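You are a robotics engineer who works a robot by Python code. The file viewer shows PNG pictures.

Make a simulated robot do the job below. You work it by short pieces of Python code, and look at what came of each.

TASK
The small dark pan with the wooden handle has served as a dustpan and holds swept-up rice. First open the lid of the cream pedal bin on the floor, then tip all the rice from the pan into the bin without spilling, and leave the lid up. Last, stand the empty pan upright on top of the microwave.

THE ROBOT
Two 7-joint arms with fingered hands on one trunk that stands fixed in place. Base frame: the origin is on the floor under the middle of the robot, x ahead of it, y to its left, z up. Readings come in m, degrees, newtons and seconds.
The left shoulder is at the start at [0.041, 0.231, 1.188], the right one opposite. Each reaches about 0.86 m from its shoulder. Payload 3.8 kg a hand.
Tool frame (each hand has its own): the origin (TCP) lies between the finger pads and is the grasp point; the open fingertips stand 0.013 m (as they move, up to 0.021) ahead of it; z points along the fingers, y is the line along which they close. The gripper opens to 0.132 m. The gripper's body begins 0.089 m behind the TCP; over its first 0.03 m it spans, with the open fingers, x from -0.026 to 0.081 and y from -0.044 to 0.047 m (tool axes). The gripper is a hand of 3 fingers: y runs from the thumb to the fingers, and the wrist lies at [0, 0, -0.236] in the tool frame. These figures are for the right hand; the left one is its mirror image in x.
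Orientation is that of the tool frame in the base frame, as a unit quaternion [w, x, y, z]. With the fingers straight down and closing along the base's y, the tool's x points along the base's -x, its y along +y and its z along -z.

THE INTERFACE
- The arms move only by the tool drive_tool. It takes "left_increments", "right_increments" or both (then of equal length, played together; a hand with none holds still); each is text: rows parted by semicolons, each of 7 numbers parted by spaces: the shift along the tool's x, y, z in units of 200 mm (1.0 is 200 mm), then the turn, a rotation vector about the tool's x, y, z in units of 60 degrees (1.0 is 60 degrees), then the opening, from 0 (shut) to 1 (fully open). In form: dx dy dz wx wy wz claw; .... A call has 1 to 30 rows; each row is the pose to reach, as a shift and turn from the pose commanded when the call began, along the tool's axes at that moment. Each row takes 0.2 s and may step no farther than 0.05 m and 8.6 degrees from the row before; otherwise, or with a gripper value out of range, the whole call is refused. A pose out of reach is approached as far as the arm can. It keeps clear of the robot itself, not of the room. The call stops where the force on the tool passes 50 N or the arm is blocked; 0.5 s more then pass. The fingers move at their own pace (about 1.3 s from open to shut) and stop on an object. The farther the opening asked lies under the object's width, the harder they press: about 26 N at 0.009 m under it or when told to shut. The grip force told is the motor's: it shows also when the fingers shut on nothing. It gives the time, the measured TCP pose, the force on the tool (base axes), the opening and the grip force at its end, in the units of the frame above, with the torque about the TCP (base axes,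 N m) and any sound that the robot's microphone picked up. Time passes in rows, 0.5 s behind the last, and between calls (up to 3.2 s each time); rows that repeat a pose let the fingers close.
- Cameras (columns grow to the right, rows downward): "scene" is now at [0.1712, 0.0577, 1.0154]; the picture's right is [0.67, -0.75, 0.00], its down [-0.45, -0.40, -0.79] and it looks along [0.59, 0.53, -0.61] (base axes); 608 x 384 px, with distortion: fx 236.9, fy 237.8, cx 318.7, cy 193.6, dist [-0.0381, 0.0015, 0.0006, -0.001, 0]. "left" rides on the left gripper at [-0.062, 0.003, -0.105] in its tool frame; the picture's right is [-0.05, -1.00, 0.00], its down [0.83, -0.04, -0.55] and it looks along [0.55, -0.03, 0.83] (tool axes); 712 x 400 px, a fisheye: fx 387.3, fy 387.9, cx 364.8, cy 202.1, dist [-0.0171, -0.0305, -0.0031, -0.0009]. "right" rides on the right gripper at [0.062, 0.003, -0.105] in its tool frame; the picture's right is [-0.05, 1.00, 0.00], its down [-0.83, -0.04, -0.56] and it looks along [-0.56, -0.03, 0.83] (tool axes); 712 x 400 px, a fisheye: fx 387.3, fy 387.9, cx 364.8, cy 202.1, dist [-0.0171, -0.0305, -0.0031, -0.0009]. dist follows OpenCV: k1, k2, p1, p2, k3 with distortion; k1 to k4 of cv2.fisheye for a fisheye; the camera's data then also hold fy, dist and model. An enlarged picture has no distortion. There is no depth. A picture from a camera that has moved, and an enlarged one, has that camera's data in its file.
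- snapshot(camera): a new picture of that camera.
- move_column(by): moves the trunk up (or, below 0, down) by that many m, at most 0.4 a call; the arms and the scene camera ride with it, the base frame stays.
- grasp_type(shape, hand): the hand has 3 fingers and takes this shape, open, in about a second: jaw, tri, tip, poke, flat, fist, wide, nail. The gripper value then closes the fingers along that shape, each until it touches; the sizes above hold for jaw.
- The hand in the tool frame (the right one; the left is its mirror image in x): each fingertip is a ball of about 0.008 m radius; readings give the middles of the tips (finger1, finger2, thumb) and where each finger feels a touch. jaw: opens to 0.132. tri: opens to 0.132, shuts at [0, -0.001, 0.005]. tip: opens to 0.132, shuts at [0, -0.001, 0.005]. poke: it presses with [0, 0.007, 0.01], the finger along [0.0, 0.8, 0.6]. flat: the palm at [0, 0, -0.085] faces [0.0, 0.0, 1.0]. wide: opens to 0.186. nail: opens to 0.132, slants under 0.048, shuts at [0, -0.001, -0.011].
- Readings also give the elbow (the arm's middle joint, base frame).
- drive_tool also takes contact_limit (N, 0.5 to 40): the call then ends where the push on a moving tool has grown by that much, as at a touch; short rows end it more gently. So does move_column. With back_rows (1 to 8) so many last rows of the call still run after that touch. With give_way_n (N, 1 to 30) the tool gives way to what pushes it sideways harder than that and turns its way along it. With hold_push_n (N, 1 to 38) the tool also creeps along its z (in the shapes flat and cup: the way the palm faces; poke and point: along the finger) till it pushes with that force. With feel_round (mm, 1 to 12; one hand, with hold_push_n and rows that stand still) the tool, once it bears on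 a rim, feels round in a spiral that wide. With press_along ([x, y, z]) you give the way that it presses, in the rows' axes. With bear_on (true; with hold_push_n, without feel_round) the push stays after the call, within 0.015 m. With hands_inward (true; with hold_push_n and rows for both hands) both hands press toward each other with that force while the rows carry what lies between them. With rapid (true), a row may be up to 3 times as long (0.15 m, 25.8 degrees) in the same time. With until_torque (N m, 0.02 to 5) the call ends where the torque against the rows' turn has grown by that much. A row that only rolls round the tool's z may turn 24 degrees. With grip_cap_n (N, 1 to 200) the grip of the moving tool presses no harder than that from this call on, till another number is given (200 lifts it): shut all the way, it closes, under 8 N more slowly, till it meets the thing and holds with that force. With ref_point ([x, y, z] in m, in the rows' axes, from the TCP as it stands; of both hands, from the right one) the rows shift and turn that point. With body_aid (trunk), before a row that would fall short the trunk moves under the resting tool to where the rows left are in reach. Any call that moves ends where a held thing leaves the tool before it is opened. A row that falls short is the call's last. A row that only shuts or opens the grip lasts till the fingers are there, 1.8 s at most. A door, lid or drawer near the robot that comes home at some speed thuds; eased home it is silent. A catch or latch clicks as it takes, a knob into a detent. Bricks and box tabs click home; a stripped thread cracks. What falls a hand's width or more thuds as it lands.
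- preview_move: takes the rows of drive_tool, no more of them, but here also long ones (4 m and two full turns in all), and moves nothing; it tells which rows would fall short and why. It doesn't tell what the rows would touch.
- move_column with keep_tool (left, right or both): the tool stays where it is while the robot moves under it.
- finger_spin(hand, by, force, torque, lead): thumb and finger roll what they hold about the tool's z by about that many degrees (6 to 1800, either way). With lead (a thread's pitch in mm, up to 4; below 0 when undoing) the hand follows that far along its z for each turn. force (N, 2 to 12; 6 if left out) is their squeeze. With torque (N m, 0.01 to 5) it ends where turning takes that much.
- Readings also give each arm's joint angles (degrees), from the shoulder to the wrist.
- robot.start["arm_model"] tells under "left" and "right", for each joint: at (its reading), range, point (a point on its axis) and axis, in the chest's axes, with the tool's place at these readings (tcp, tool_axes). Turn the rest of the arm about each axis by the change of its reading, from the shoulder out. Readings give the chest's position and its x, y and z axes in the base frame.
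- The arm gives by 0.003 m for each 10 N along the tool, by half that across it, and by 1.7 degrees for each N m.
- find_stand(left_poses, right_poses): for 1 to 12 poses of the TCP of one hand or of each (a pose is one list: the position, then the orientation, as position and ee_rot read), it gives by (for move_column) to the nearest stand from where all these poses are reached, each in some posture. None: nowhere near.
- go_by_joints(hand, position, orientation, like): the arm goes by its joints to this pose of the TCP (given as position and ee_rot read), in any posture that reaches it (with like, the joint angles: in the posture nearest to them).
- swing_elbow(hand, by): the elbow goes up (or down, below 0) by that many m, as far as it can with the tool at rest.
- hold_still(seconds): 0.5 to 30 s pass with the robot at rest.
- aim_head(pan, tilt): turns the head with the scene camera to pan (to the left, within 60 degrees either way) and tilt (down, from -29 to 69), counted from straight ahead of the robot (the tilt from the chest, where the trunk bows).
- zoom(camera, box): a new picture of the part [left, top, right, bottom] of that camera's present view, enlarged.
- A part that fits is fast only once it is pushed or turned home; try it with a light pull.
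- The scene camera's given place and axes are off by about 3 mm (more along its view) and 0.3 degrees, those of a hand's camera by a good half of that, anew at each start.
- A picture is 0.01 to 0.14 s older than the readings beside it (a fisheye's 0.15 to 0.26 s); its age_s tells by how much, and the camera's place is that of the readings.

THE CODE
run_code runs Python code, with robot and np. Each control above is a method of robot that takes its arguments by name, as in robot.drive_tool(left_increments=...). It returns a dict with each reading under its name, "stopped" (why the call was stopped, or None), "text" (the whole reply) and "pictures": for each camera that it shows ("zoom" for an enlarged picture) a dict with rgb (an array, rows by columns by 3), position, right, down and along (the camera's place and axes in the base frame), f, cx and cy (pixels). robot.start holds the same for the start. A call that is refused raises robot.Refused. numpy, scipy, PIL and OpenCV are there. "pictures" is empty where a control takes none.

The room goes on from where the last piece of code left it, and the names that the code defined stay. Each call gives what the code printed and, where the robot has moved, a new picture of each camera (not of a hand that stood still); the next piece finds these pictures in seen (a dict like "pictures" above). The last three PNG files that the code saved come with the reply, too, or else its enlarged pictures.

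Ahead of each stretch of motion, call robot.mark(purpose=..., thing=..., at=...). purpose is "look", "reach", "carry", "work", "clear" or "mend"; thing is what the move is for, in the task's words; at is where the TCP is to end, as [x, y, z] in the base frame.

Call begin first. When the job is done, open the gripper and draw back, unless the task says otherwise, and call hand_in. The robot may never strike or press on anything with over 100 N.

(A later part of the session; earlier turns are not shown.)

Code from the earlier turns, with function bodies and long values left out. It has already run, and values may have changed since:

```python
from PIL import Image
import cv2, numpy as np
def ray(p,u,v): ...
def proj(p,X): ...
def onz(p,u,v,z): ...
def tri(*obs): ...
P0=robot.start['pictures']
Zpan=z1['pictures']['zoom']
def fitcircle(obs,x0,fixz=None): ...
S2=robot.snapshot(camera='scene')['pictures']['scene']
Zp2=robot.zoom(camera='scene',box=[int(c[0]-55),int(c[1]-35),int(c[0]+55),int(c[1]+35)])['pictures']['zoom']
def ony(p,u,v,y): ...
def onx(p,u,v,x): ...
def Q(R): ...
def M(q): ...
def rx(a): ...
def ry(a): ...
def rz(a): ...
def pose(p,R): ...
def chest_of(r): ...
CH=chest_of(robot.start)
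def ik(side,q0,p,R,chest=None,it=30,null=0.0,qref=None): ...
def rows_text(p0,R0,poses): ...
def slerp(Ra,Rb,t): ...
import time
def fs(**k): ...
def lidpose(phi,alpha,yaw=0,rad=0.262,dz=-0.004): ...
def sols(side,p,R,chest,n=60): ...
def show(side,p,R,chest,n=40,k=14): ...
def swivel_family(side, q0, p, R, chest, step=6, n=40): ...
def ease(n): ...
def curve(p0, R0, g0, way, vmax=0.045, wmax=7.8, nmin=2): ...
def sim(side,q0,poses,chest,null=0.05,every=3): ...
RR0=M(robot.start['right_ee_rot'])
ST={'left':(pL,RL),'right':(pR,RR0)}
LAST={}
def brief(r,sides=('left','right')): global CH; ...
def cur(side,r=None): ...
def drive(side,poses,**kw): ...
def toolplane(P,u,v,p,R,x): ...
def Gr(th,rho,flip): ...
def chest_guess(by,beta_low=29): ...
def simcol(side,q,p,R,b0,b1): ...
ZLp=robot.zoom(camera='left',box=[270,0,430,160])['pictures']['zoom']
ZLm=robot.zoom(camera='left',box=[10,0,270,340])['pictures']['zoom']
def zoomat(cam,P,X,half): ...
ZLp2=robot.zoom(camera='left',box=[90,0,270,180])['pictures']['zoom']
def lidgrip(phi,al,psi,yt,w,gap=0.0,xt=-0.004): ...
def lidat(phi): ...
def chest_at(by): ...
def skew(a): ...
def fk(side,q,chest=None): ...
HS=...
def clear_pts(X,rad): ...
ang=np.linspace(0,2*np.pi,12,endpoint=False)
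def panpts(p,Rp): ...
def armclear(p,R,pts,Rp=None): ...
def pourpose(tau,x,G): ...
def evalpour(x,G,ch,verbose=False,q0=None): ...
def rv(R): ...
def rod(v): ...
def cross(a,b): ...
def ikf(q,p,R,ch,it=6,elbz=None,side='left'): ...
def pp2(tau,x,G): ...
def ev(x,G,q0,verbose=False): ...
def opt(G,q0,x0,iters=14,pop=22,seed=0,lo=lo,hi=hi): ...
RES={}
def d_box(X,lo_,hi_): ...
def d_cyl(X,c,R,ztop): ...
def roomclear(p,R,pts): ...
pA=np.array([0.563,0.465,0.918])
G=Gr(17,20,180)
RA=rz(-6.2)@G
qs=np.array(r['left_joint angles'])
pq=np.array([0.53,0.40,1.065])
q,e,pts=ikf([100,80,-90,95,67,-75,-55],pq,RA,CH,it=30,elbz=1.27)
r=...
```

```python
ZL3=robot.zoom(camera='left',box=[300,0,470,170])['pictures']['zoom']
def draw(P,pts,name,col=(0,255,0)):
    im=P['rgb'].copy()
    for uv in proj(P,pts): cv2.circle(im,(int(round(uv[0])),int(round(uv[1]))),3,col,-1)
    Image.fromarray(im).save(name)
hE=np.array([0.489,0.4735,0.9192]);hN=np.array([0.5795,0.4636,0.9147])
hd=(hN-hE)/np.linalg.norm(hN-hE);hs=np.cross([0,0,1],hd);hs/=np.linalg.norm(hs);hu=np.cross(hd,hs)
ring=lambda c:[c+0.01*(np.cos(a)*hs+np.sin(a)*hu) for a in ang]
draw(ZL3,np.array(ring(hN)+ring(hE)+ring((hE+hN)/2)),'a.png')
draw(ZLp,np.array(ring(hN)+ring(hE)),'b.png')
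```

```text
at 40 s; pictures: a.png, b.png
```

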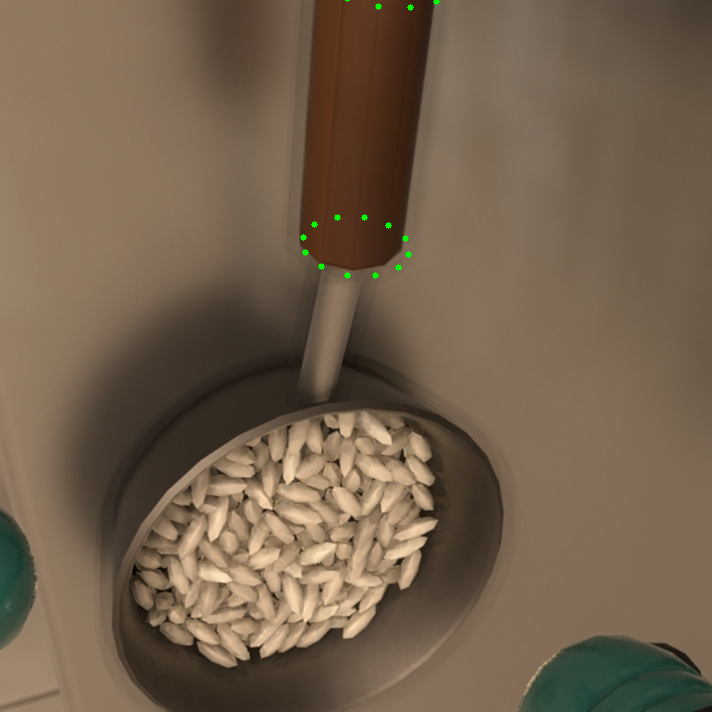

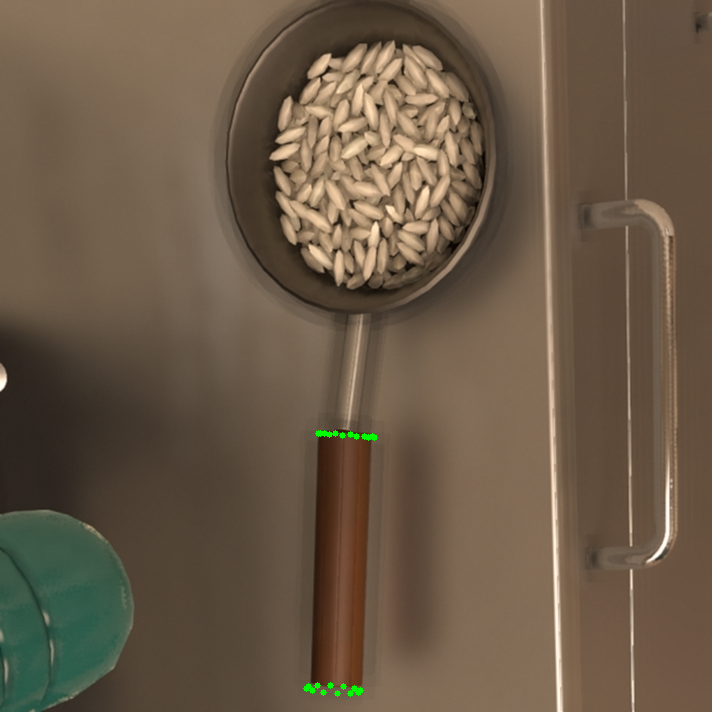

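```python
print(tri((ZL3,352,241),(ZLp,345,431),(ZLp2,409,601),(Zp2,264,189),(Zpan,274,160)))
print(tri((ZL3,352,241),(ZLp,345,431),(ZLp2,409,601)))
hN=np.array([0.5793,0.4632,0.9152]);hE=np.array([0.4893,0.4728,0.9197]);hd=(hN-hE)/np.linalg.norm(hN-hE)
YAW0=np.degrees(np.arctan2(hd[1],hd[0]));print(YAW0)
G=Gr(14,22,180);RA=rz(YAW0)@G
gp=hN-0.0205*hd
pA=gp-RA@np.array([0,-0.0008,0.005-0.001])
print(gp,pA)
p0,R0=ST['left']
appr=curve(p0,R0,0.33,[(pA-0.05*RA[:,2],RA,0.33),(pA,RA,0.33)],vmax=0.026)
q=sim('left',LAST['r']['left_joint angles'],appr,CH,every=2)
print(roomclear(pA,RA,fk('left',q,CH)[2]))
robot.mark(purpose='reach',thing='small dark pan with the wooden handle',at=list(map(float,pA)))
r=drive('left',appr)
ZL4=robot.zoom(camera='left',box=[220,30,520,330])['pictures']['zoom']
S=robot.snapshot(camera='scene')['pictures']['scene'];Zs6=zoomat('scene',S,[0.59,0.46,0.92],33)
p,R=cur('left')
for tp in r['left_fingertips']:
    X=p+R@np.array(tp)-hN;al=X@hd;print('along',round(al,4),'tool',(R.T@(X-al*hd)).round(4))
```

```text
(array([0.5791, 0.4637, 0.9148]), [0.0008, 0.0017, 0.0008, 0.0007, 0.0008])
(array([0.5794, 0.4636, 0.9143]), [0.0006, 0.0015, 0.0011])
-6.0885281541951715
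[0.5589 0.4654 0.9162] [0.5577 0.4633 0.9195]
0 [108.  88. -84. 105.  81. -85. -58.] 0.0 0.0 elb [0.21 0.5  1.26] wr [0.46 0.34 1.27]
2 [103.  88. -85. 103.  78. -82. -59.] 0.0 0.0 elb [0.21 0.51 1.25] wr [0.46 0.35 1.23]
4 [ 98.  86. -86. 100.  75. -78. -59.] 0.0 0.0 elb [0.22 0.51 1.23] wr [0.48 0.37 1.18]
6 [ 93.  84. -86.  96.  72. -73. -60.] 0.0 0.0 elb [0.23 0.5  1.22] wr [0.49 0.38 1.14]
7 [ 91.  83. -85.  94.  71. -72. -60.] 0.0 0.0 elb [0.23 0.5  1.21] wr [0.49 0.38 1.13]
{'cnt': np.float64(0.093), 'bowl': np.float64(0.075), 'jug': np.float64(0.097), 'mw': np.float64(0.071)}
t 42.4 stopped: None
left [0.5573, 0.4639, 0.9208] [-0.184, 0.972, -0.076, 0.128] F [0.2, -0.1, 0.6] T [0.01, 0.0, 0.01] w 0.0437 gf 0.0
   q [93.7, 82.9, -89.0, 94.6, 72.1, -70.7, -59.9] elb [0.2295, 0.5002, 1.216] tips [[-0.0116, 0.0293, 0.0053], [0.0117, 0.0293, 0.004], [-0.0001, -0.031, 0.004]]
chest [0.0084, -0.0008, 1.1561] 14.9 [-0.452, 0.029]
  * left joints allow a turn about the tool's z of : [110.0, -230.0]
   off the aim by 0.0015 0.25
along -0.0313 tool [-0.0015  0.0293  0.0033]
along -0.0094 tool [ 0.0008  0.0289 -0.0042]
along -0.0217 tool [ 0.0008 -0.0312 -0.0007]
at 42 s; pictures: scene, left, 214_zoom.png, 216_zoom.png
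```

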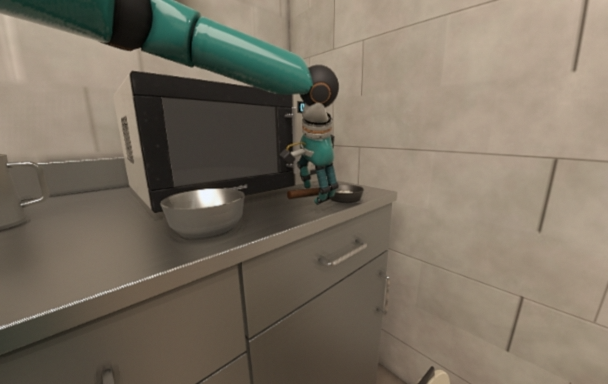

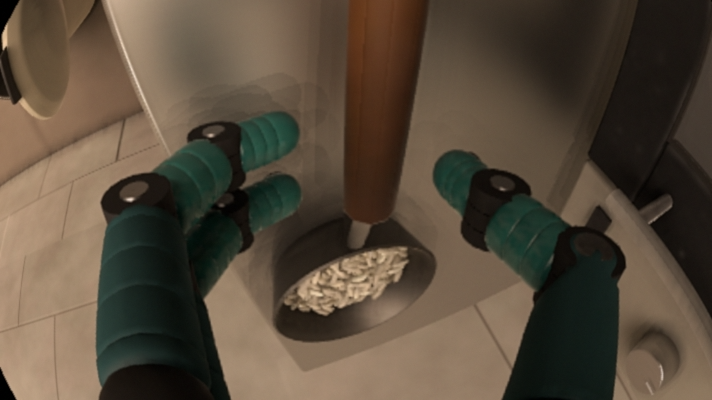

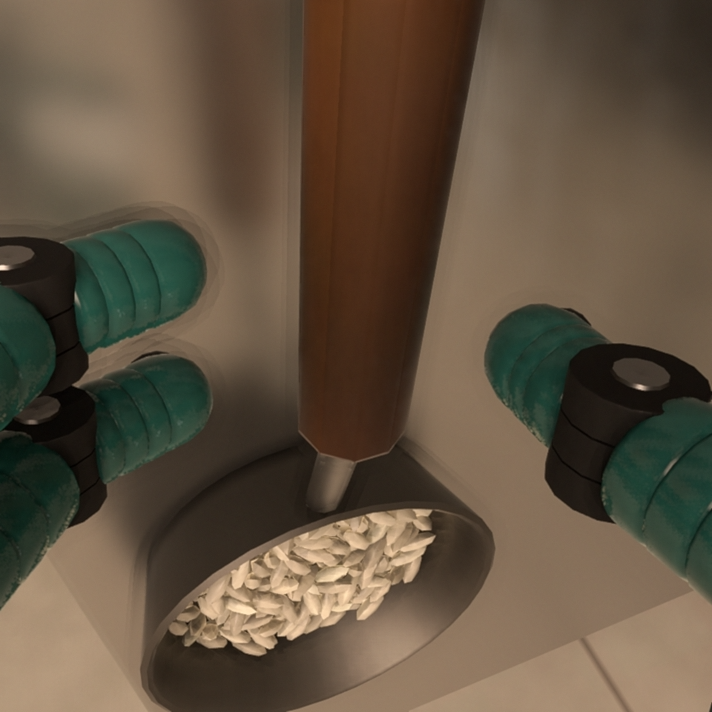

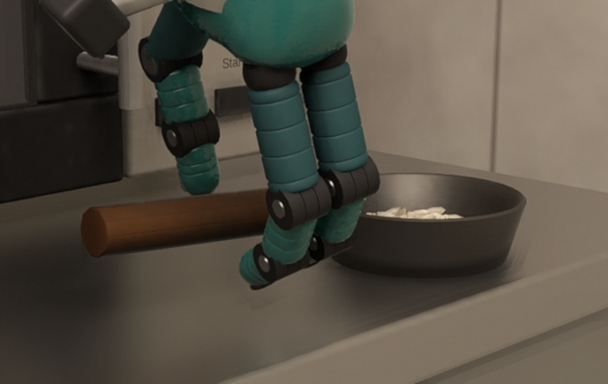

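```python
pA2=pA+0.0012*RA[:,2]
robot.mark(purpose='reach',thing='small dark pan with the wooden handle',at=list(map(float,pA2)))
r=drive('left',[(pA2,RA,0.24),(pA2,RA,0.15),(pA2,RA,0.0)])
ZL5=robot.zoom(camera='left',box=[220,30,520,330])['pictures']['zoom']
Image.fromarray(ZL5['rgb']).save('a.png')
```

```text
t 44.1 stopped: None
left [0.5572, 0.4629, 0.9189] [-0.183, 0.972, -0.075, 0.13] F [-0.3, -0.5, 0.6] T [0.0, -0.05, 0.02] w 0.0196 gf 26.0
   q [93.5, 82.8, -89.0, 94.4, 72.1, -70.4, -59.9] elb [0.2295, 0.5002, 1.216] tips [[-0.0117, 0.0149, 0.0039], [0.0125, 0.0164, 0.0045], [-0.0001, -0.0153, 0.002]]
chest [0.0083, -0.0007, 1.156] 14.9 [-0.452, 0.029]
  * left_mean force : [-0.01, 0.19, 0.05]
  * left_touch : [[-0.0109, 0.0116, 0.0022], [0.0118, 0.0112, 0.0051], [-0.0006, -0.0091, 0.0018]]
  * right_mean force : [0.04, -0.2, 0.2]
  * left joints allow a turn about the tool's z of : [110.0, -230.0]
   off the aim by 0.0013 0.05
at 44 s; pictures: scene, left, a.png
```

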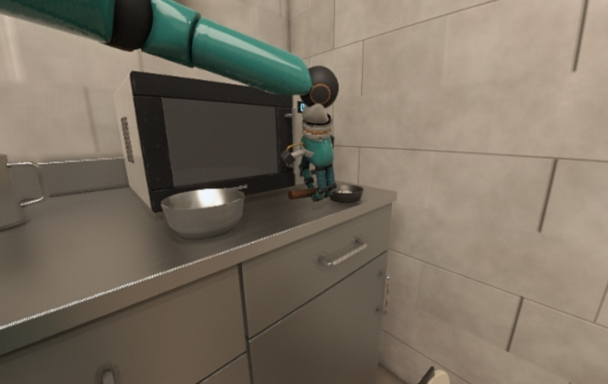

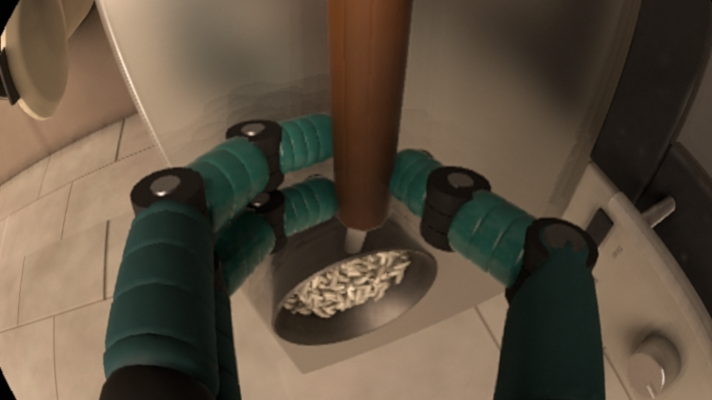

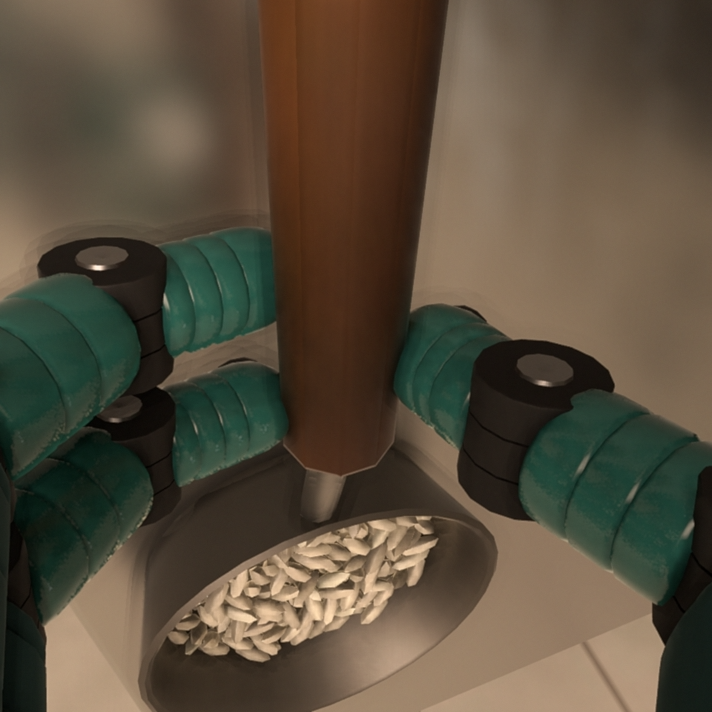

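```python
pG,RGm=cur('left')
robot.mark(purpose='carry',thing='small dark pan with the rice',at=list(map(float,pA2+[0,0,0.03])))
r=drive('left',[(pA2+[0,0,h],RA,0.0) for h in (0.003,0.009,0.018,0.026,0.03)])
ZL6=robot.zoom(camera='left',box=[220,30,520,330])['pictures']['zoom']
S=robot.snapshot(camera='scene')['pictures']['scene'];Zs7=zoomat('scene',S,[0.59,0.46,0.92],33)
```

```text
t 45.5 stopped: None
left [0.5588, 0.4632, 0.9487] [-0.184, 0.971, -0.077, 0.128] F [0.2, -0.9, -2.7] T [-0.02, 0.07, -0.02] w 0.0195 gf 25.6
   q [95.9, 84.0, -87.3, 94.5, 74.1, -73.9, -62.2] elb [0.227, 0.5043, 1.2253] tips [[-0.0128, 0.014, 0.0042], [0.0125, 0.0164, 0.0045], [-0.0001, -0.0153, 0.002]]
chest [0.0085, -0.0007, 1.156] 14.9 [-0.452, 0.029]
  * left_touch : [[-0.0098, 0.0092, 0.0017], [0.0104, 0.0109, 0.0046], [0.0005, -0.0092, 0.002]]
  * left joints allow a turn about the tool's z of : [110.0, -230.0]
   off the aim by 0.0009 0.33
at 46 s; pictures: scene, left, 222_zoom.png, 224_zoom.png
```

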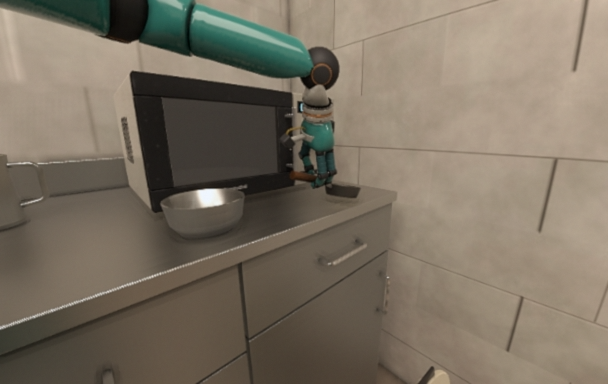

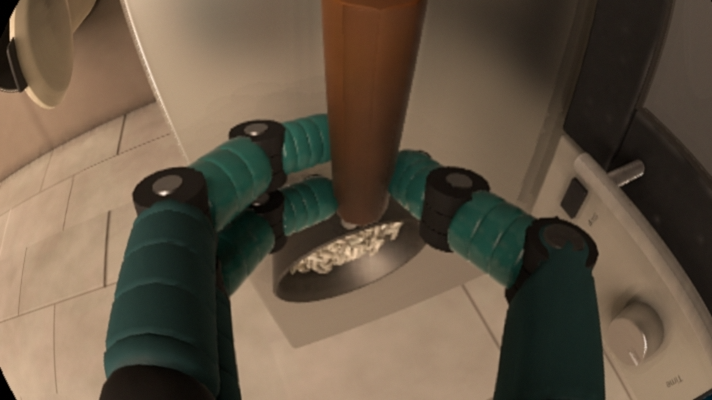

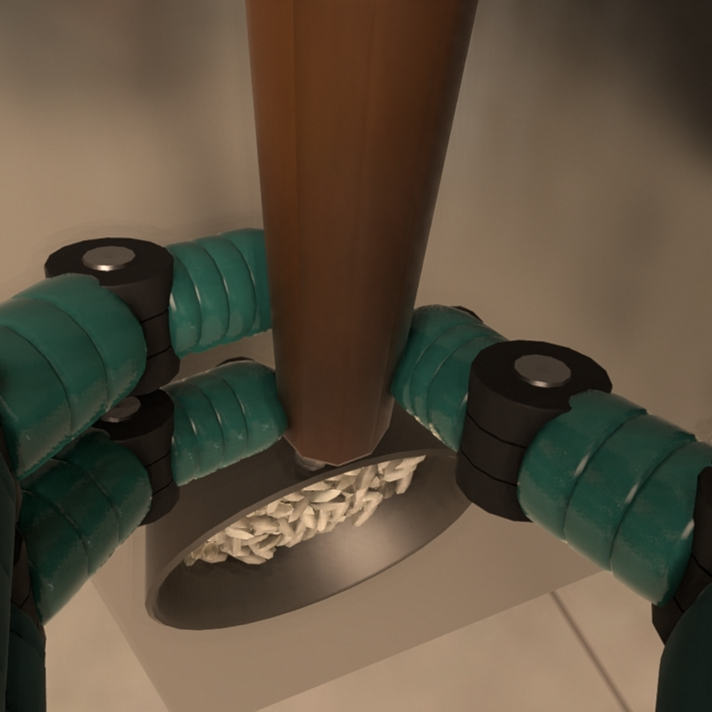

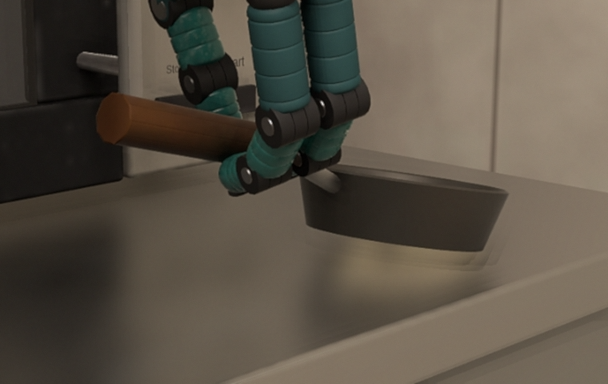

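```python
robot.mark(purpose='mend',thing='small dark pan with the rice',at=list(map(float,pA2+[0,0,0.03])))
r=robot.hold_still(seconds=1.0);brief(r,('left',))
print(r['text'])
S=robot.snapshot(camera='scene')['pictures']['scene'];Zs8=zoomat('scene',S,[0.59,0.46,0.92],33)
ZR8=robot.zoom(camera='right',box=[540,0,640,120])['pictures']['zoom']
```

```text
t 46.7 stopped: None
left [0.5587, 0.4632, 0.9485] [-0.184, 0.971, -0.076, 0.129] F [-1.3, 0.1, -2.1] T [-0.03, 0.09, -0.03] w 0.019 gf 26.0
   q [95.9, 84.0, -87.3, 94.6, 74.1, -73.9, -62.2] elb [0.227, 0.5043, 1.2253] tips [[-0.0128, 0.014, 0.0042], [0.0125, 0.0164, 0.0045], [-0.0005, -0.013, 0.0019]]
chest [0.0084, -0.0007, 1.156] 14.9 [-0.452, 0.029]
  * left_mean force : [0.08, -0.29, -1.91]
  * left_touch : [[-0.0098, 0.0102, 0.001], [0.0107, 0.011, 0.0047], [0.0008, -0.0092, 0.0027]]
  * right_mean force : [0.13, -0.16, 0.0]
time_s: 46.7
left_position: [0.5587, 0.4632, 0.9485]
left_ee_rot: [-0.184, 0.971, -0.076, 0.129]
left_ft_force: [-1.3, 0.1, -2.1]
left_mean force: [0.08, -0.29, -1.91]
left_ft_torque: [-0.03, 0.09, -0.03]
left_grip_width: 0.019
left_finger_force: 26.0
left_shape: jaw
left_fingertips: [[-0.0128, 0.014, 0.0042], [0.0125, 0.0164, 0.0045], [-0.0005, -0.013, 0.0019]]
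left_touch: [[-0.0098, 0.0102, 0.001], [0.0107, 0.011, 0.0047], [0.0008, -0.0092, 0.0027]]
left_joint angles: [95.9, 84.0, -87.3, 94.6, 74.1, -73.9, -62.2]
left_elbow: [0.227, 0.5043, 1.2253]
right_position: [0.4606, -0.3104, 0.886]
right_ee_rot: [0.02, 0.038, 0.884, 0.465]
right_ft_force: [0.0, -0.9, 0.3]
right_mean force: [0.13, -0.16, 0.0]
right_ft_torque: [0.06, 0.0, -0.03]
right_grip_width: 0.1318
right_finger_force: 0.2
right_shape: jaw
right_fingertips: [[0.0113, 0.0738, 0.0047], [-0.0113, 0.0737, 0.0049], [0.0002, -0.0753, 0.0038]]
right_joint angles: [30.5, 47.5, 10.6, 83.9, 100.0, -98.6, -74.5]
right_elbow: [0.153, -0.4685, 0.9481]
trunk travel left (down, up): [-0.452, 0.029]
chest position: [0.0084, -0.0007, 1.156]
chest axes: [[0.9664, 0.0, -0.257], [0.0, 1.0, -0.0001], [0.257, 0.0001, 0.9664]]
head pan, tilt: [45.1, 14.1]
at 47 s; pictures: scene, 228_zoom.png, 229_zoom.png
```

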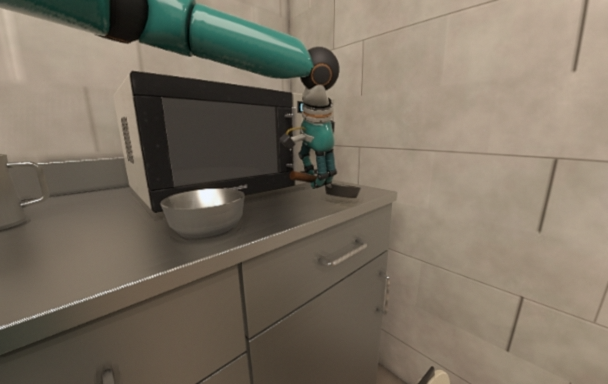

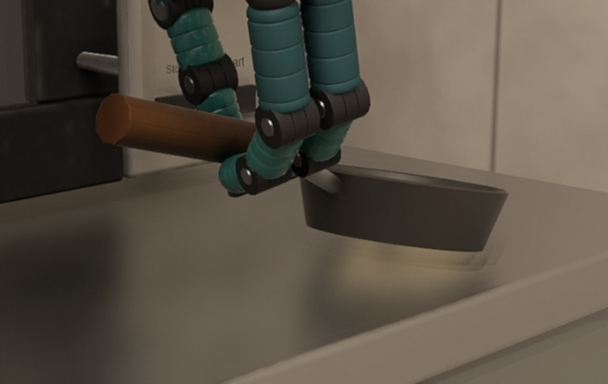

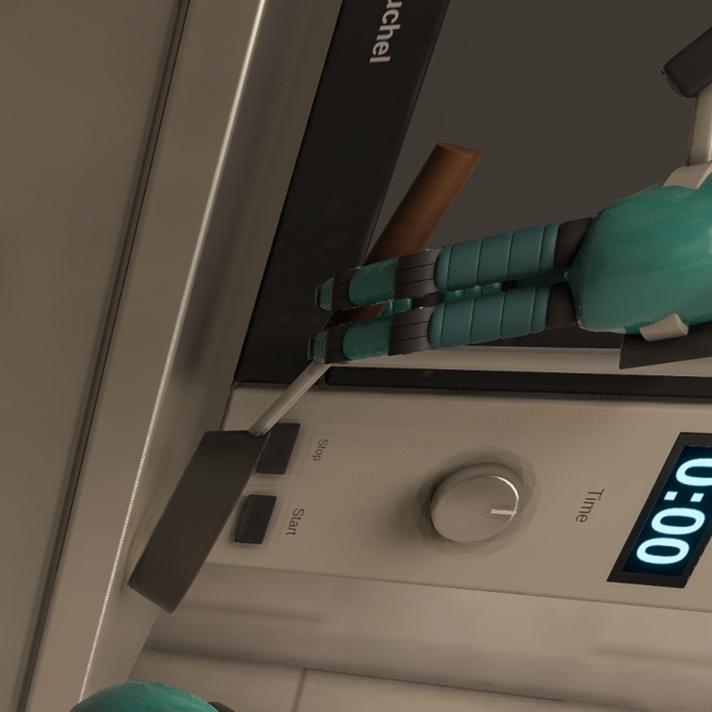

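```python
REL=55
HS=np.array([[0,0.062,-0.045,0.025],[0,-0.06,-0.045,0.018],[0,0,-0.115,0.05],[0,0,-0.17,0.04],[0,0,-0.236,0.05],[-0.068,0,-0.11,0.027],[0,0.055,0,0.02],[0,-0.055,0,0.012]])
PANC=np.array([0.002,0,0.010])
hdir=rz(180-REL)@np.array([1,0,0])
def panpts(p,Rp):
    rim=PANC+0.05*np.c_[np.cos(ang),np.sin(ang),0*ang];bot=PANC+np.c_[0.043*np.cos(ang),0.043*np.sin(ang),0*ang-0.03]
    return p+np.vstack([rim,bot,[PANC+hdir*0.19+[0,0,0.01],PANC+hdir*0.13]])@Rp.T
lo=np.array([20,110,-30,-15,-0.01,-0.03,0.39,0.385,-0.40,-0.34]);hi=np.array([170,200,40,15,0.035,0.025,0.48,0.44,0.1,-0.2])
t0=time.time()
for th in (22,):
    G=Gr(th,0,180);q0=[70,10,-50,90,20,-90,40]
    b=opt(G,q0,[80,160,10,0,0.01,-0.01,0.42,0.41,-0.3,-0.25],iters=28,pop=24,lo=lo,hi=hi);RES[('body',th)]=(b,q0)
    print(th,b,time.time()-t0);ev(b[1],G,q0,True)
    pc=np.array([0.668,0.456,0.899]);R2=rz(YAW0+REL)@G
    for by in (0,-0.05):
        ch=chest_at(by);q,e,pts=ikf(LAST['r']['left_joint angles'],pc,R2,ch,it=30)
        print('A2',by,q.round(0),e,pts[3],pts[5],roomclear(pc,R2,pts))
    for pD,az in (([0.43,0.70,1.186],50),([0.40,0.70,1.186],45)):
        ch=chest_at(0.0);pD=np.array(pD);RD=rz(az)@G
        q,e,pts=ikf([100,100,-70,70,80,-100,-60],pD,RD,ch,it=30);print('D',e)
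        for q,el in swivel_family('left',q,pD,RD,ch,step=30,n=4):print('    ',q.round(0),el.round(2),roomclear(pD,RD,fk('left',q,ch)[2])['mw'])
```

```text
22 (np.float64(-0.10123119190761315), array([119.0835, 142.124 ,  12.4057,   5.1995,  -0.0077,  -0.0167,
         0.4193,   0.4204,  -0.3105,  -0.2778]), np.float64(0.4159872171076963)) 21.858048677444458
15 [  88.   -3.  -20.   52.   10. -101.   70.] 0.0 elb [0.34 0.12 0.66] wr [ 0.57 -0.08  0.66] tcp [ 0.562 -0.048  0.423] [0.062 0.084 0.135]
25 [  79.   -0.  -19.   68.    9. -100.   74.] 0.0 elb [0.32 0.15 0.63] wr [ 0.55 -0.04  0.67] tcp [ 0.565 -0.044  0.432] [0.07  0.062 0.12 ]
35 [ 72.   1. -18.  81.   8. -97.  77.] 0.0 elb [0.29 0.17 0.6 ] wr [ 0.52 -0.01  0.67] tcp [ 0.566 -0.039  0.441] [0.077 0.056 0.109]
45 [ 64.   2. -17.  92.   6. -90.  80.] 0.0 elb [0.26 0.18 0.57] wr [0.49 0.02 0.67] tcp [ 0.566 -0.033  0.449] [0.082 0.059 0.1  ]
55 [ 56.   3. -18. 100.   4. -81.  82.] 0.0 elb [0.22 0.2  0.56] wr [0.46 0.04 0.65] tcp [ 0.563 -0.028  0.456] [0.088 0.059 0.092]
65 [ 49.   3. -18. 106.   1. -70.  84.] 0.0 elb [0.18 0.21 0.55] wr [0.42 0.06 0.63] tcp [ 0.559 -0.022  0.462] [0.094 0.064 0.085]
75 [ 41.   4. -19. 109.  -2. -56.  85.] 0.0 elb [0.14 0.22 0.54] wr [0.39 0.08 0.61] tcp [ 0.553 -0.017  0.466] [0.098 0.057 0.079]
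85 [ 35.   4. -20. 109.  -4. -40.  86.] 0.0 elb [0.1  0.23 0.54] wr [0.36 0.09 0.58] tcp [ 0.546 -0.012  0.47 ] [0.103 0.054 0.074]
95 [ 30.   5. -20. 106.  -5. -23.  87.] 0.0 elb [0.08 0.24 0.54] wr [0.34 0.1  0.54] tcp [ 0.538 -0.008  0.472] [0.106 0.049 0.07 ]
105 [ 28.   5. -20. 101.  -6.  -5.  88.] 0.0 elb [0.06 0.25 0.54] wr [0.32 0.11 0.5 ] tcp [ 0.53  -0.003  0.472] [0.091 0.044 0.066]
115 [ 28.   5. -19.  92.  -5.  14.  88.] 0.0 elb [0.06 0.25 0.54] wr [0.31 0.11 0.46] tcp [0.522 0.001 0.471] [0.07  0.038 0.063]
125 [ 30.   6. -19.  82.  -5.  32.  88.] 0.0 elb [0.07 0.25 0.54] wr [0.31 0.12 0.41] tcp [0.515 0.006 0.468] [0.047 0.033 0.065]
135 [ 35.   5. -18.  68.  -4.  51.  89.] 0.0 elb [0.1  0.24 0.54] wr [0.32 0.12 0.37] tcp [0.509 0.011 0.464] [0.024 0.029 0.071]
A2 0 [ 92.  60. -83.  54.  80. -70. -23.] 1.926217879561415e-05 [0.3166 0.4223 1.1673] [0.6098 0.3892 1.1182] {'cnt': np.float64(0.071), 'bowl': np.float64(0.161), 'jug': np.float64(0.115), 'mw': np.float64(0.143)}
A2 -0.05 [100.  67. -81.  61.  79. -76. -22.] 3.662531954653887e-06 [0.316  0.4397 1.1416] [0.6098 0.3892 1.1182] {'cnt': np.float64(0.071), 'bowl': np.float64(0.14), 'jug': np.float64(0.09), 'mw': np.float64(0.125)}
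D 0.0001456720247033775
     [  68.   89.   -1.   60.   54. -114.  -66.] [0.17 0.53 1.21] 0.06
     [  73.   97.  -20.   60.   69. -107.  -62.] [0.15 0.54 1.24] 0.069
     [  86.  101.  -43.   61.   78. -101.  -60.] [0.13 0.54 1.26] 0.069
     [104. 103. -66.  62.  83. -98. -59.] [0.13 0.53 1.27] 0.069
     [123. 104. -88.  62.  86. -95. -59.] [0.12 0.53 1.28] 0.069
     [ 142.  104. -111.   62.   88.  -93.  -59.] [0.12 0.53 1.29] 0.069
     [ 161.  102. -134.   61.   93.  -89.  -59.] [0.11 0.52 1.31] 0.069
D 4.029911328653642e-06
     [  49.  106.   -5.   65.   83. -101.  -64.] [0.1  0.54 1.25] 0.069
     [ 61. 109. -23.  66.  87. -98. -64.] [0.09 0.54 1.26] 0.069
     [ 81. 110. -44.  67.  88. -97. -63.] [0.09 0.54 1.27] 0.069
     [102. 110. -66.  68.  88. -96. -63.] [0.09 0.54 1.27] 0.069
     [123. 110. -87.  68.  87. -96. -63.] [0.09 0.54 1.27] 0.069
     [ 145.  110. -108.   68.   86.  -96.  -63.] [0.09 0.54 1.27] 0.069
     [ 166.  110. -129.   67.   85.  -96.  -63.] [0.09 0.54 1.28] 0.069
at 47 s; pictures: none, as the robot has not moved
```

```python
robot.mark(purpose='mend',thing='small dark pan with the rice',at=list(map(float,pA2)))
r=drive('left',[(pA2+[0,0,h],RA,0.0) for h in (0.025,0.016,0.008,0.003,0.0)]+[(pA2,RA,0.33)])
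ZL9=robot.zoom(camera='left',box=[220,100,520,400])['pictures']['zoom']
S=robot.snapshot(camera='scene')['pictures']['scene'];Zs9=zoomat('scene',S,[0.59,0.46,0.92],33)
```

```text
t 49.0 stopped: None
left [0.5576, 0.4632, 0.9191] [-0.184, 0.972, -0.075, 0.129] F [0.2, -0.3, -0.5] T [-0.01, 0.02, -0.02] w 0.043 gf 0.1
   q [92.8, 82.9, -87.9, 94.5, 71.8, -70.9, -60.0] elb [0.2275, 0.5025, 1.2112] tips [[-0.0118, 0.0283, 0.0057], [0.012, 0.0289, 0.0053], [-0.0001, -0.0299, 0.0044]]
chest [0.0083, -0.0008, 1.1561] 14.9 [-0.452, 0.029]
  * left joints allow a turn about the tool's z of : [110.0, -230.0]
   off the aim by 0.001 0.15
at 49 s; pictures: scene, left, 232_zoom.png, 234_zoom.png
```

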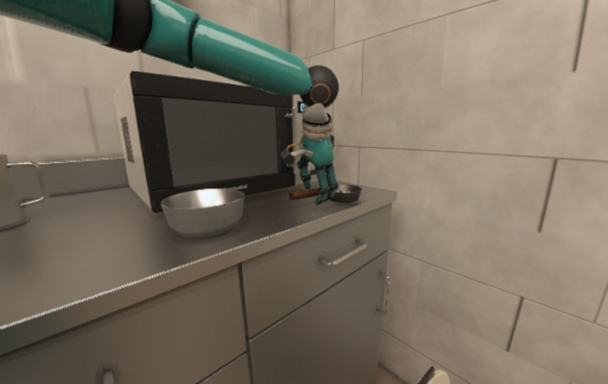

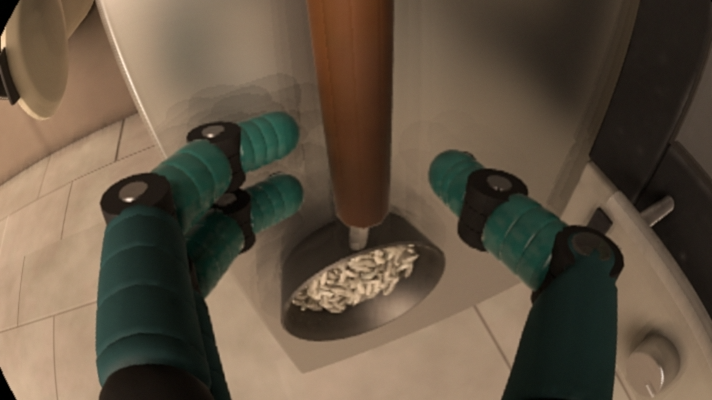

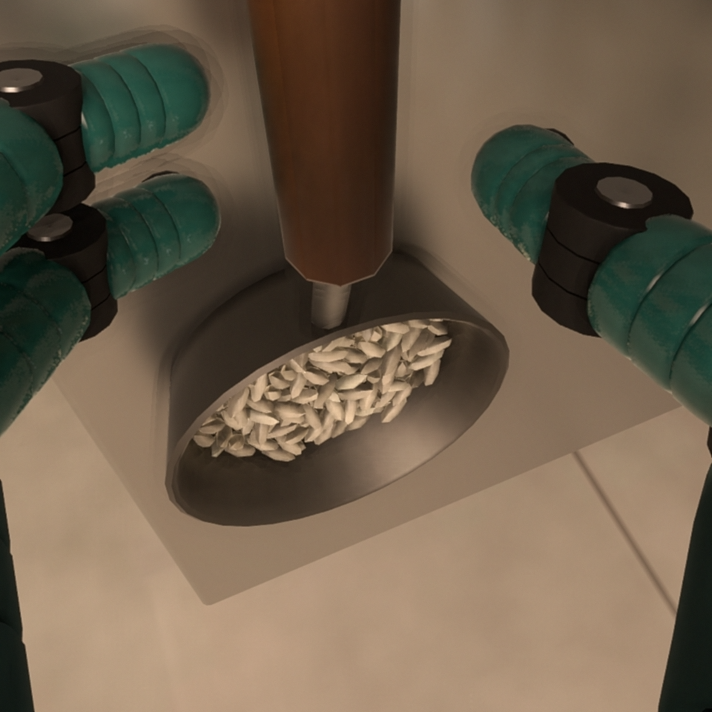

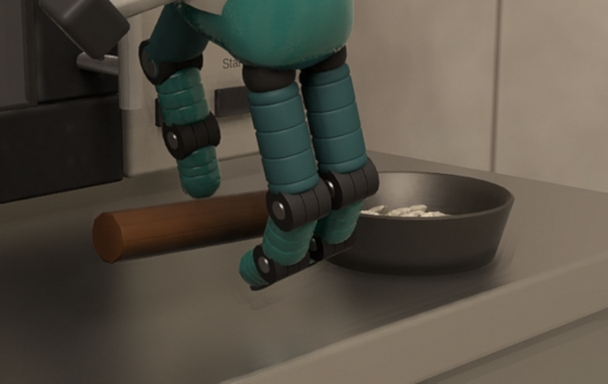

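```python
obs=[(ZL9,[(166,485),(200,520),(245,526),(330,510),(420,470),(490,400),(509,355),(480,322),(400,316),(300,345),(220,400)]),
     (Zs9,[(515,193),(420,172),(470,177),(380,215),(450,214),(495,205)])]
print('rim',fitcircle(obs,[0.668,0.46,0.909,0.05]))
obsOld=[(ZL3,[(113,600),(140,535),(220,445),(340,402),(440,420),(500,500),(480,600),(400,690)]),
     (ZLp,[(226,150),(358,314),(496,170),(269,39),(259,266),(461,261),(461,44)]),(ZLp2,[(164,110),(400,433),(522,250),(229,311),(492,371),(492,89)]),
     (ZL4,[(141,680),(200,590),(300,525),(400,502),(470,510),(494,550),(460,620),(380,680)])]
print('old rim',fitcircle(obsOld,[0.668,0.456,0.909,0.05]))
obsF=[(ZL3,[(116,495),(160,425),(230,378),(290,362),(380,372)]),(ZLp2,[(577,240),(565,320),(530,375),(570,170)]),(Zp2,[(400,254),(345,248),(460,249)])]
print('old foot',fitcircle(obsF,[0.668,0.456,0.88,0.043]))
print('counter corner',tri((ZL9,207,604),(S2,401,250),(ZLm,570,317)))
e_=tri((Zs9,106,237),(ZL9,325,-200))
print('neck',onz(ZL9,338,250,0.9148),'end',onz(Zs9,106,237,0.9192),onz(Zs6,94,231,0.9192))
# finger slant when fully open
p_,R_=np.array(robot.start['right_position']),RR0
print('thumb tip',toolplane(P0['right'],165,181,p_,R_,0),'dip',toolplane(P0['right'],143,193,p_,R_,0.011),'pip',toolplane(P0['right'],127,257,p_,R_,0.012))
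print('f1 tip',toolplane(P0['right'],570,136,p_,R_,0.012),'dip',toolplane(P0['right'],598,147,p_,R_,0.023),'pip',toolplane(P0['right'],622,204,p_,R_,0.024))
```

```text
rim (array([0.6622, 0.4638, 0.9099, 0.0483]), array([-0.0001, -0.0007, -0.0005,  0.0002,  0.0022, -0.0016,  0.    ,
       -0.0003,  0.0005,  0.0015, -0.0003,  0.003 , -0.0016,  0.0001,
        0.0006, -0.0013, -0.0017]))
old rim (array([0.6698, 0.4569, 0.9052, 0.0504]), array([ 0.0009, -0.0003,  0.0008, -0.0004, -0.002 , -0.0025, -0.0015,
        0.0015, -0.0003, -0.0009, -0.0002,  0.0006, -0.0002,  0.0001,
       -0.0005,  0.0003,  0.001 , -0.0012,  0.0005, -0.0007, -0.0008,
       -0.0006, -0.0004,  0.0028,  0.0019,  0.0013, -0.0008, -0.0001,
        0.0017]))
old foot (array([0.6665, 0.456 , 0.8809, 0.0427]), array([ 0.0014,  0.0011,  0.0001, -0.0007, -0.0005, -0.0004, -0.001 ,
       -0.0011,  0.0011, -0.0007,  0.0022, -0.0015]))
counter corner (array([0.848 , 0.3989, 0.876 ]), [0.0017, 0.0027, 0.0017])
neck [0.5792 0.4641 0.9148] end [0.4875 0.4683 0.9192] [0.4899 0.4787 0.9192]
thumb tip [ 0.     -0.0772  0.0111] dip [ 0.011  -0.0688 -0.0155] pip [ 0.012  -0.0567 -0.0468]
f1 tip [0.012  0.0734 0.0085] dip [ 0.023   0.0645 -0.0225] pip [ 0.024   0.0541 -0.0507]
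at 49 s; pictures: none, as the robot has not moved
```

```python
AZ=48;G=Gr(22,0,180);R2=rz(AZ)@G
def grasp_at(c,zrim,depth=0.009):
    # tool axis crosses the rim plane at the pan's centre; tip centres lie 'depth' under the rim
    return np.array([c[0],c[1],zrim])+R2[:,2]*(depth/np.cos(np.radians(22))-0.005)+R2[:,1]*0.0005
pg2=grasp_at([0.667,0.460],0.909);pre2=pg2-0.05*R2[:,2]
print(pg2,pre2)
p0,R0=ST['left']
path=curve(p0,R0,0.33,[(p0-0.03*R0[:,2],R0,0.45),(np.array([0.595,0.448,0.968]),slerp(R0,R2,0.45),0.9),(pre2,R2,1.0)],vmax=0.025)
for p,R,g in path:
    w=g*0.066+0.009;print(p.round(3),round(g,2),(p+R@np.array([-0.012,w,0.005])).round(3),(p+R@np.array([0,-w,0.005])).round(3))
q=sim('left',LAST['r']['left_joint angles'],path+[(pg2,R2,1.0)],CH,every=3)
pv=robot.preview_move(left_increments=rows_text(p0,R0,path+[(pg2,R2,1.0)]));print(pv['text'])
if 'every row is in reach' in pv['text']:
    robot.mark(purpose='mend',thing='small dark pan with the rice',at=list(map(float,pre2)))
    r=drive('left',path)
    ZL10=robot.zoom(camera='left',box=[230,0,500,270])['pictures']['zoom']
    S=robot.snapshot(camera='scene')['pictures']['scene'];Zs10=zoomat('scene',S,[0.63,0.46,0.92],33)
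```

```text
[0.6686 0.461  0.9046] [0.656  0.4471 0.951 ]
[0.554 0.46  0.928] 0.37 [0.541 0.433 0.908] [0.559 0.492 0.936]
[0.551 0.456 0.94 ] 0.42 [0.537 0.426 0.919] [0.556 0.491 0.949]
[0.55  0.452 0.952] 0.5 [0.537 0.417 0.929] [0.555 0.492 0.963]
[0.556 0.449 0.96 ] 0.6 [0.545 0.407 0.936] [0.558 0.496 0.973]
[0.567 0.448 0.966] 0.7 [0.562 0.397 0.941] [0.564 0.502 0.979]
[0.583 0.448 0.968] 0.81 [0.586 0.389 0.943] [0.57  0.508 0.98 ]
[0.598 0.448 0.968] 0.9 [0.612 0.384 0.944] [0.576 0.512 0.978]
[0.612 0.448 0.966] 0.92 [0.635 0.384 0.945] [0.582 0.511 0.973]
[0.624 0.448 0.963] 0.94 [0.654 0.384 0.945] [0.587 0.509 0.967]
[0.635 0.448 0.96 ] 0.96 [0.671 0.386 0.944] [0.592 0.507 0.961]
[0.644 0.448 0.956] 0.98 [0.685 0.387 0.943] [0.596 0.504 0.955]
[0.651 0.447 0.953] 0.99 [0.697 0.389 0.942] [0.599 0.501 0.95 ]
[0.656 0.447 0.951] 1.0 [0.706 0.39  0.942] [0.602 0.499 0.946]
0 [ 93.  84. -87.  96.  72. -72. -60.] 0.0 0.0 elb [0.23 0.5  1.22] wr [0.49 0.38 1.14]
3 [ 95.  84. -83.  96.  74. -78. -56.] 0.0 0.0 elb [0.23 0.5  1.22] wr [0.49 0.37 1.17]
6 [ 94.  77. -79.  83.  76. -79. -41.] 0.0 0.0 elb [0.26 0.48 1.21] wr [0.54 0.37 1.18]
9 [ 93.  69. -77.  70.  76. -79. -30.] 0.0 0.0 elb [0.29 0.46 1.19] wr [0.58 0.38 1.18]
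12 [ 92.  65. -75.  61.  75. -78. -22.] 0.0 0.0 elb [0.3  0.44 1.18] wr [0.6  0.38 1.17]
13 [ 89.  60. -75.  53.  75. -73. -26.] 0.0 0.0 elb [0.31 0.43 1.16] wr [0.61 0.4  1.12]
every row is in reach
left fingertips at the last pose, as now bent (base frame): [[0.684, 0.435, 0.896], [0.699, 0.451, 0.905], [0.647, 0.482, 0.901]]
t 52.2 stopped: None
left [0.6553, 0.4469, 0.9509] [-0.078, 0.896, 0.401, 0.175] F [0.3, 0.7, 0.8] T [-0.04, -0.02, -0.02] w 0.1314 gf 0.1
   q [95.8, 64.5, -83.2, 60.7, 80.3, -74.5, -21.7] elb [0.3024, 0.436, 1.1975] tips [[-0.0116, 0.0734, 0.0048], [0.0122, 0.0743, 0.0046], [-0.0001, -0.0751, 0.0046]]
chest [0.0067, 0.0003, 1.1588] 14.3 [-0.452, 0.029]
  * left joints allow a turn about the tool's z of : [150.0, -190.0]
   off the aim by 0.0007 0.23
at 52 s; pictures: scene, left, 238_zoom.png, 240_zoom.png
```

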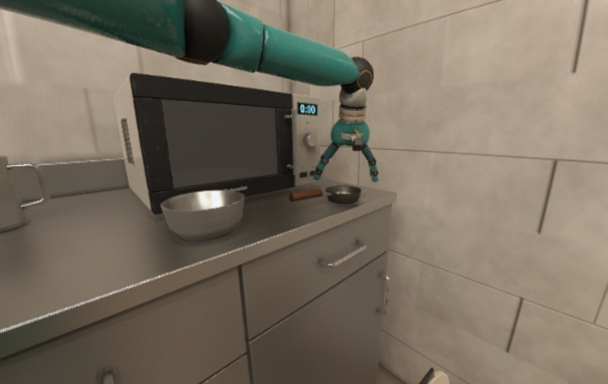

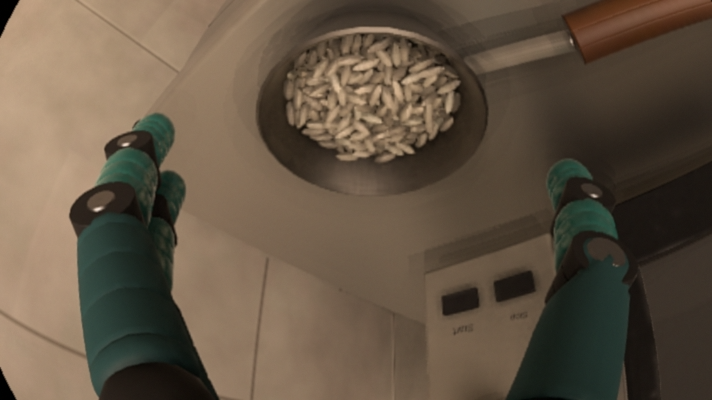

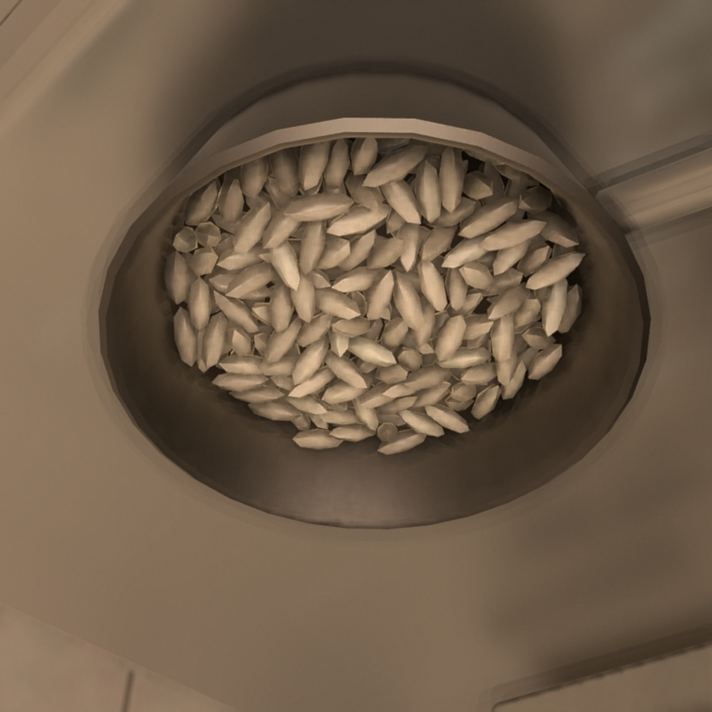

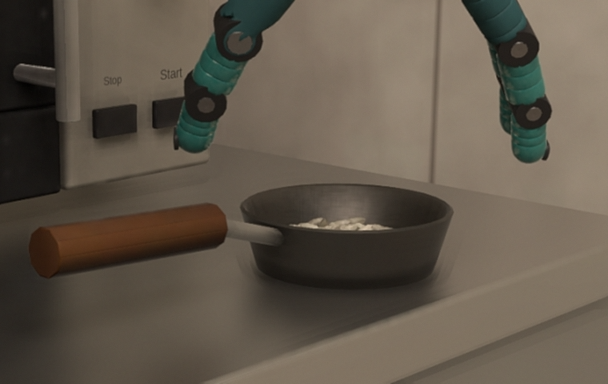

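```python
o10=(ZL10,[(99,320),(107,268),(132,222),(172,181),(218,150),(264,129),(343,118),(420,120),(490,134),(560,170),(634,258),(650,320),(632,396),(565,468),(480,512),(380,528),(250,506),(170,456),(115,385)])
o9=(ZL9,[(166,485),(200,520),(245,526),(330,510),(420,470),(490,400),(509,355),(480,322),(400,316),(300,345),(220,400)])
oS=(Zs10,[(240,206),(453,210),(345,184),(345,232),(290,187),(410,190),(290,228),(410,227)])
print(fitcircle([o10,o9],[0.668,0.46,0.909,0.05]))
print(fitcircle([o10,o9,oS],[0.668,0.46,0.909,0.05]))
print(fitcircle([o10,oS],[0.668,0.46,0.909,0.05]))
for z in (0.906,0.909,0.912):print(z,fitcircle([o10],[0.668,0.46,0.909,0.05],fixz=z)[0],fitcircle([o9],[0.668,0.46,0.909,0.05],fixz=z)[0])
p,R=cur('left');r=LAST['r']
print('tips in scene',proj(Zs10,[p+R@np.array(t) for t in r['left_fingertips']]))
print('stem',onz(ZL10,612,207,0.902),onz(seen['left'],575,35,0.9148))
```

```text
(array([0.6673, 0.464 , 0.9074, 0.0498]), array([ 0.0001,  0.0004,  0.0004,  0.0004,  0.0005,  0.0008,  0.0002,
        0.0001,  0.0004,  0.0001, -0.0002,  0.    , -0.    , -0.0008,
       -0.0001,  0.0001,  0.0002, -0.0008, -0.0004, -0.001 , -0.0013,
       -0.0008,  0.0002,  0.0026, -0.0013,  0.0003, -0.0002,  0.0002,
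        0.001 , -0.0011]))
(array([0.6659, 0.4637, 0.9085, 0.0494]), array([ 0.0011,  0.0012,  0.0011,  0.0009,  0.001 ,  0.0011,  0.0002,
       -0.0001,  0.    , -0.0004, -0.0011, -0.001 , -0.001 , -0.0016,
       -0.0007, -0.    ,  0.0007,  0.0001,  0.0005, -0.0009, -0.0018,
       -0.0016, -0.0009,  0.0016, -0.0018,  0.0002,  0.0001,  0.0008,
        0.0017, -0.0004,  0.0017, -0.0011,  0.0011, -0.    ,  0.0005,
        0.0003,  0.0021, -0.0034]))
(array([0.6659, 0.4633, 0.9087, 0.0494]), array([ 0.0006,  0.0008,  0.0007,  0.0005,  0.0006,  0.0008, -0.    ,
       -0.0003, -0.0001, -0.0004, -0.001 , -0.0008, -0.0008, -0.0014,
       -0.0005,  0.0001,  0.0006, -0.0002,  0.0001,  0.002 , -0.0016,
        0.0006,  0.0004,  0.0003, -0.0003,  0.0026, -0.0033]))
0.906 [0.6681 0.4647 0.909  0.0504] [0.6706 0.465  0.9084 0.0505]
0.909 [0.6662 0.4624 0.8806 0.0491] [ 0.6641  0.4641 -0.3103  0.0489]
0.912 [0.6643 0.4601 0.8423 0.0479] [0.6576 0.4632 0.9463 0.0472]
tips in scene [[531.2628 145.5525]
 [520.6903 117.271 ]
 [198.094  134.8673]]
stem [0.6177 0.4625 0.902 ] [0.5759 0.4615 0.9148]
at 52 s; pictures: none, as the robot has not moved
```

```python
pg2=grasp_at([0.667,0.4635],0.908,depth=0.0095)
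p0,R0=ST['left']
path=curve(p0,R0,1.0,[(pg2,R2,0.88)],vmax=0.016)
path+=[(pg2,R2,0.78),(pg2,R2,0.0)]
robot.mark(purpose='reach',thing='small dark pan with the rice',at=list(map(float,pg2)))
r=drive('left',path)
ZL11=robot.zoom(camera='left',box=[170,0,570,400])['pictures']['zoom']
S=robot.snapshot(camera='scene')['pictures']['scene'];Zs11=zoomat('scene',S,[0.64,0.46,0.92],33)
```

```text
t 55.7 stopped: None
left [0.6685, 0.4643, 0.9023] [-0.077, 0.896, 0.4, 0.176] F [0.1, 0.4, 0.2] T [-0.04, -0.01, -0.03] w 0.0817 gf 25.7
   q [91.0, 60.1, -82.5, 51.8, 79.9, -69.1, -26.0] elb [0.3189, 0.4269, 1.1719] tips [[-0.0124, 0.0461, 0.005], [0.0118, 0.0477, 0.0044], [0.0, -0.0547, 0.0037]]
chest [0.0064, 0.0003, 1.1588] 14.3 [-0.452, 0.029]
  * left_mean force : [-0.04, -0.13, -0.17]
  * left_touch : [[-0.01, 0.0419, 0.004], [0.0097, 0.0438, 0.0019], [-0.001, -0.0504, -0.0068]]
  * right_mean force : [-0.17, -0.3, 0.23]
  * left joints allow a turn about the tool's z of : [140.0, -200.0]
   off the aim by 0.0009 0.24
at 56 s; pictures: scene, left, 243_zoom.png, 245_zoom.png
```

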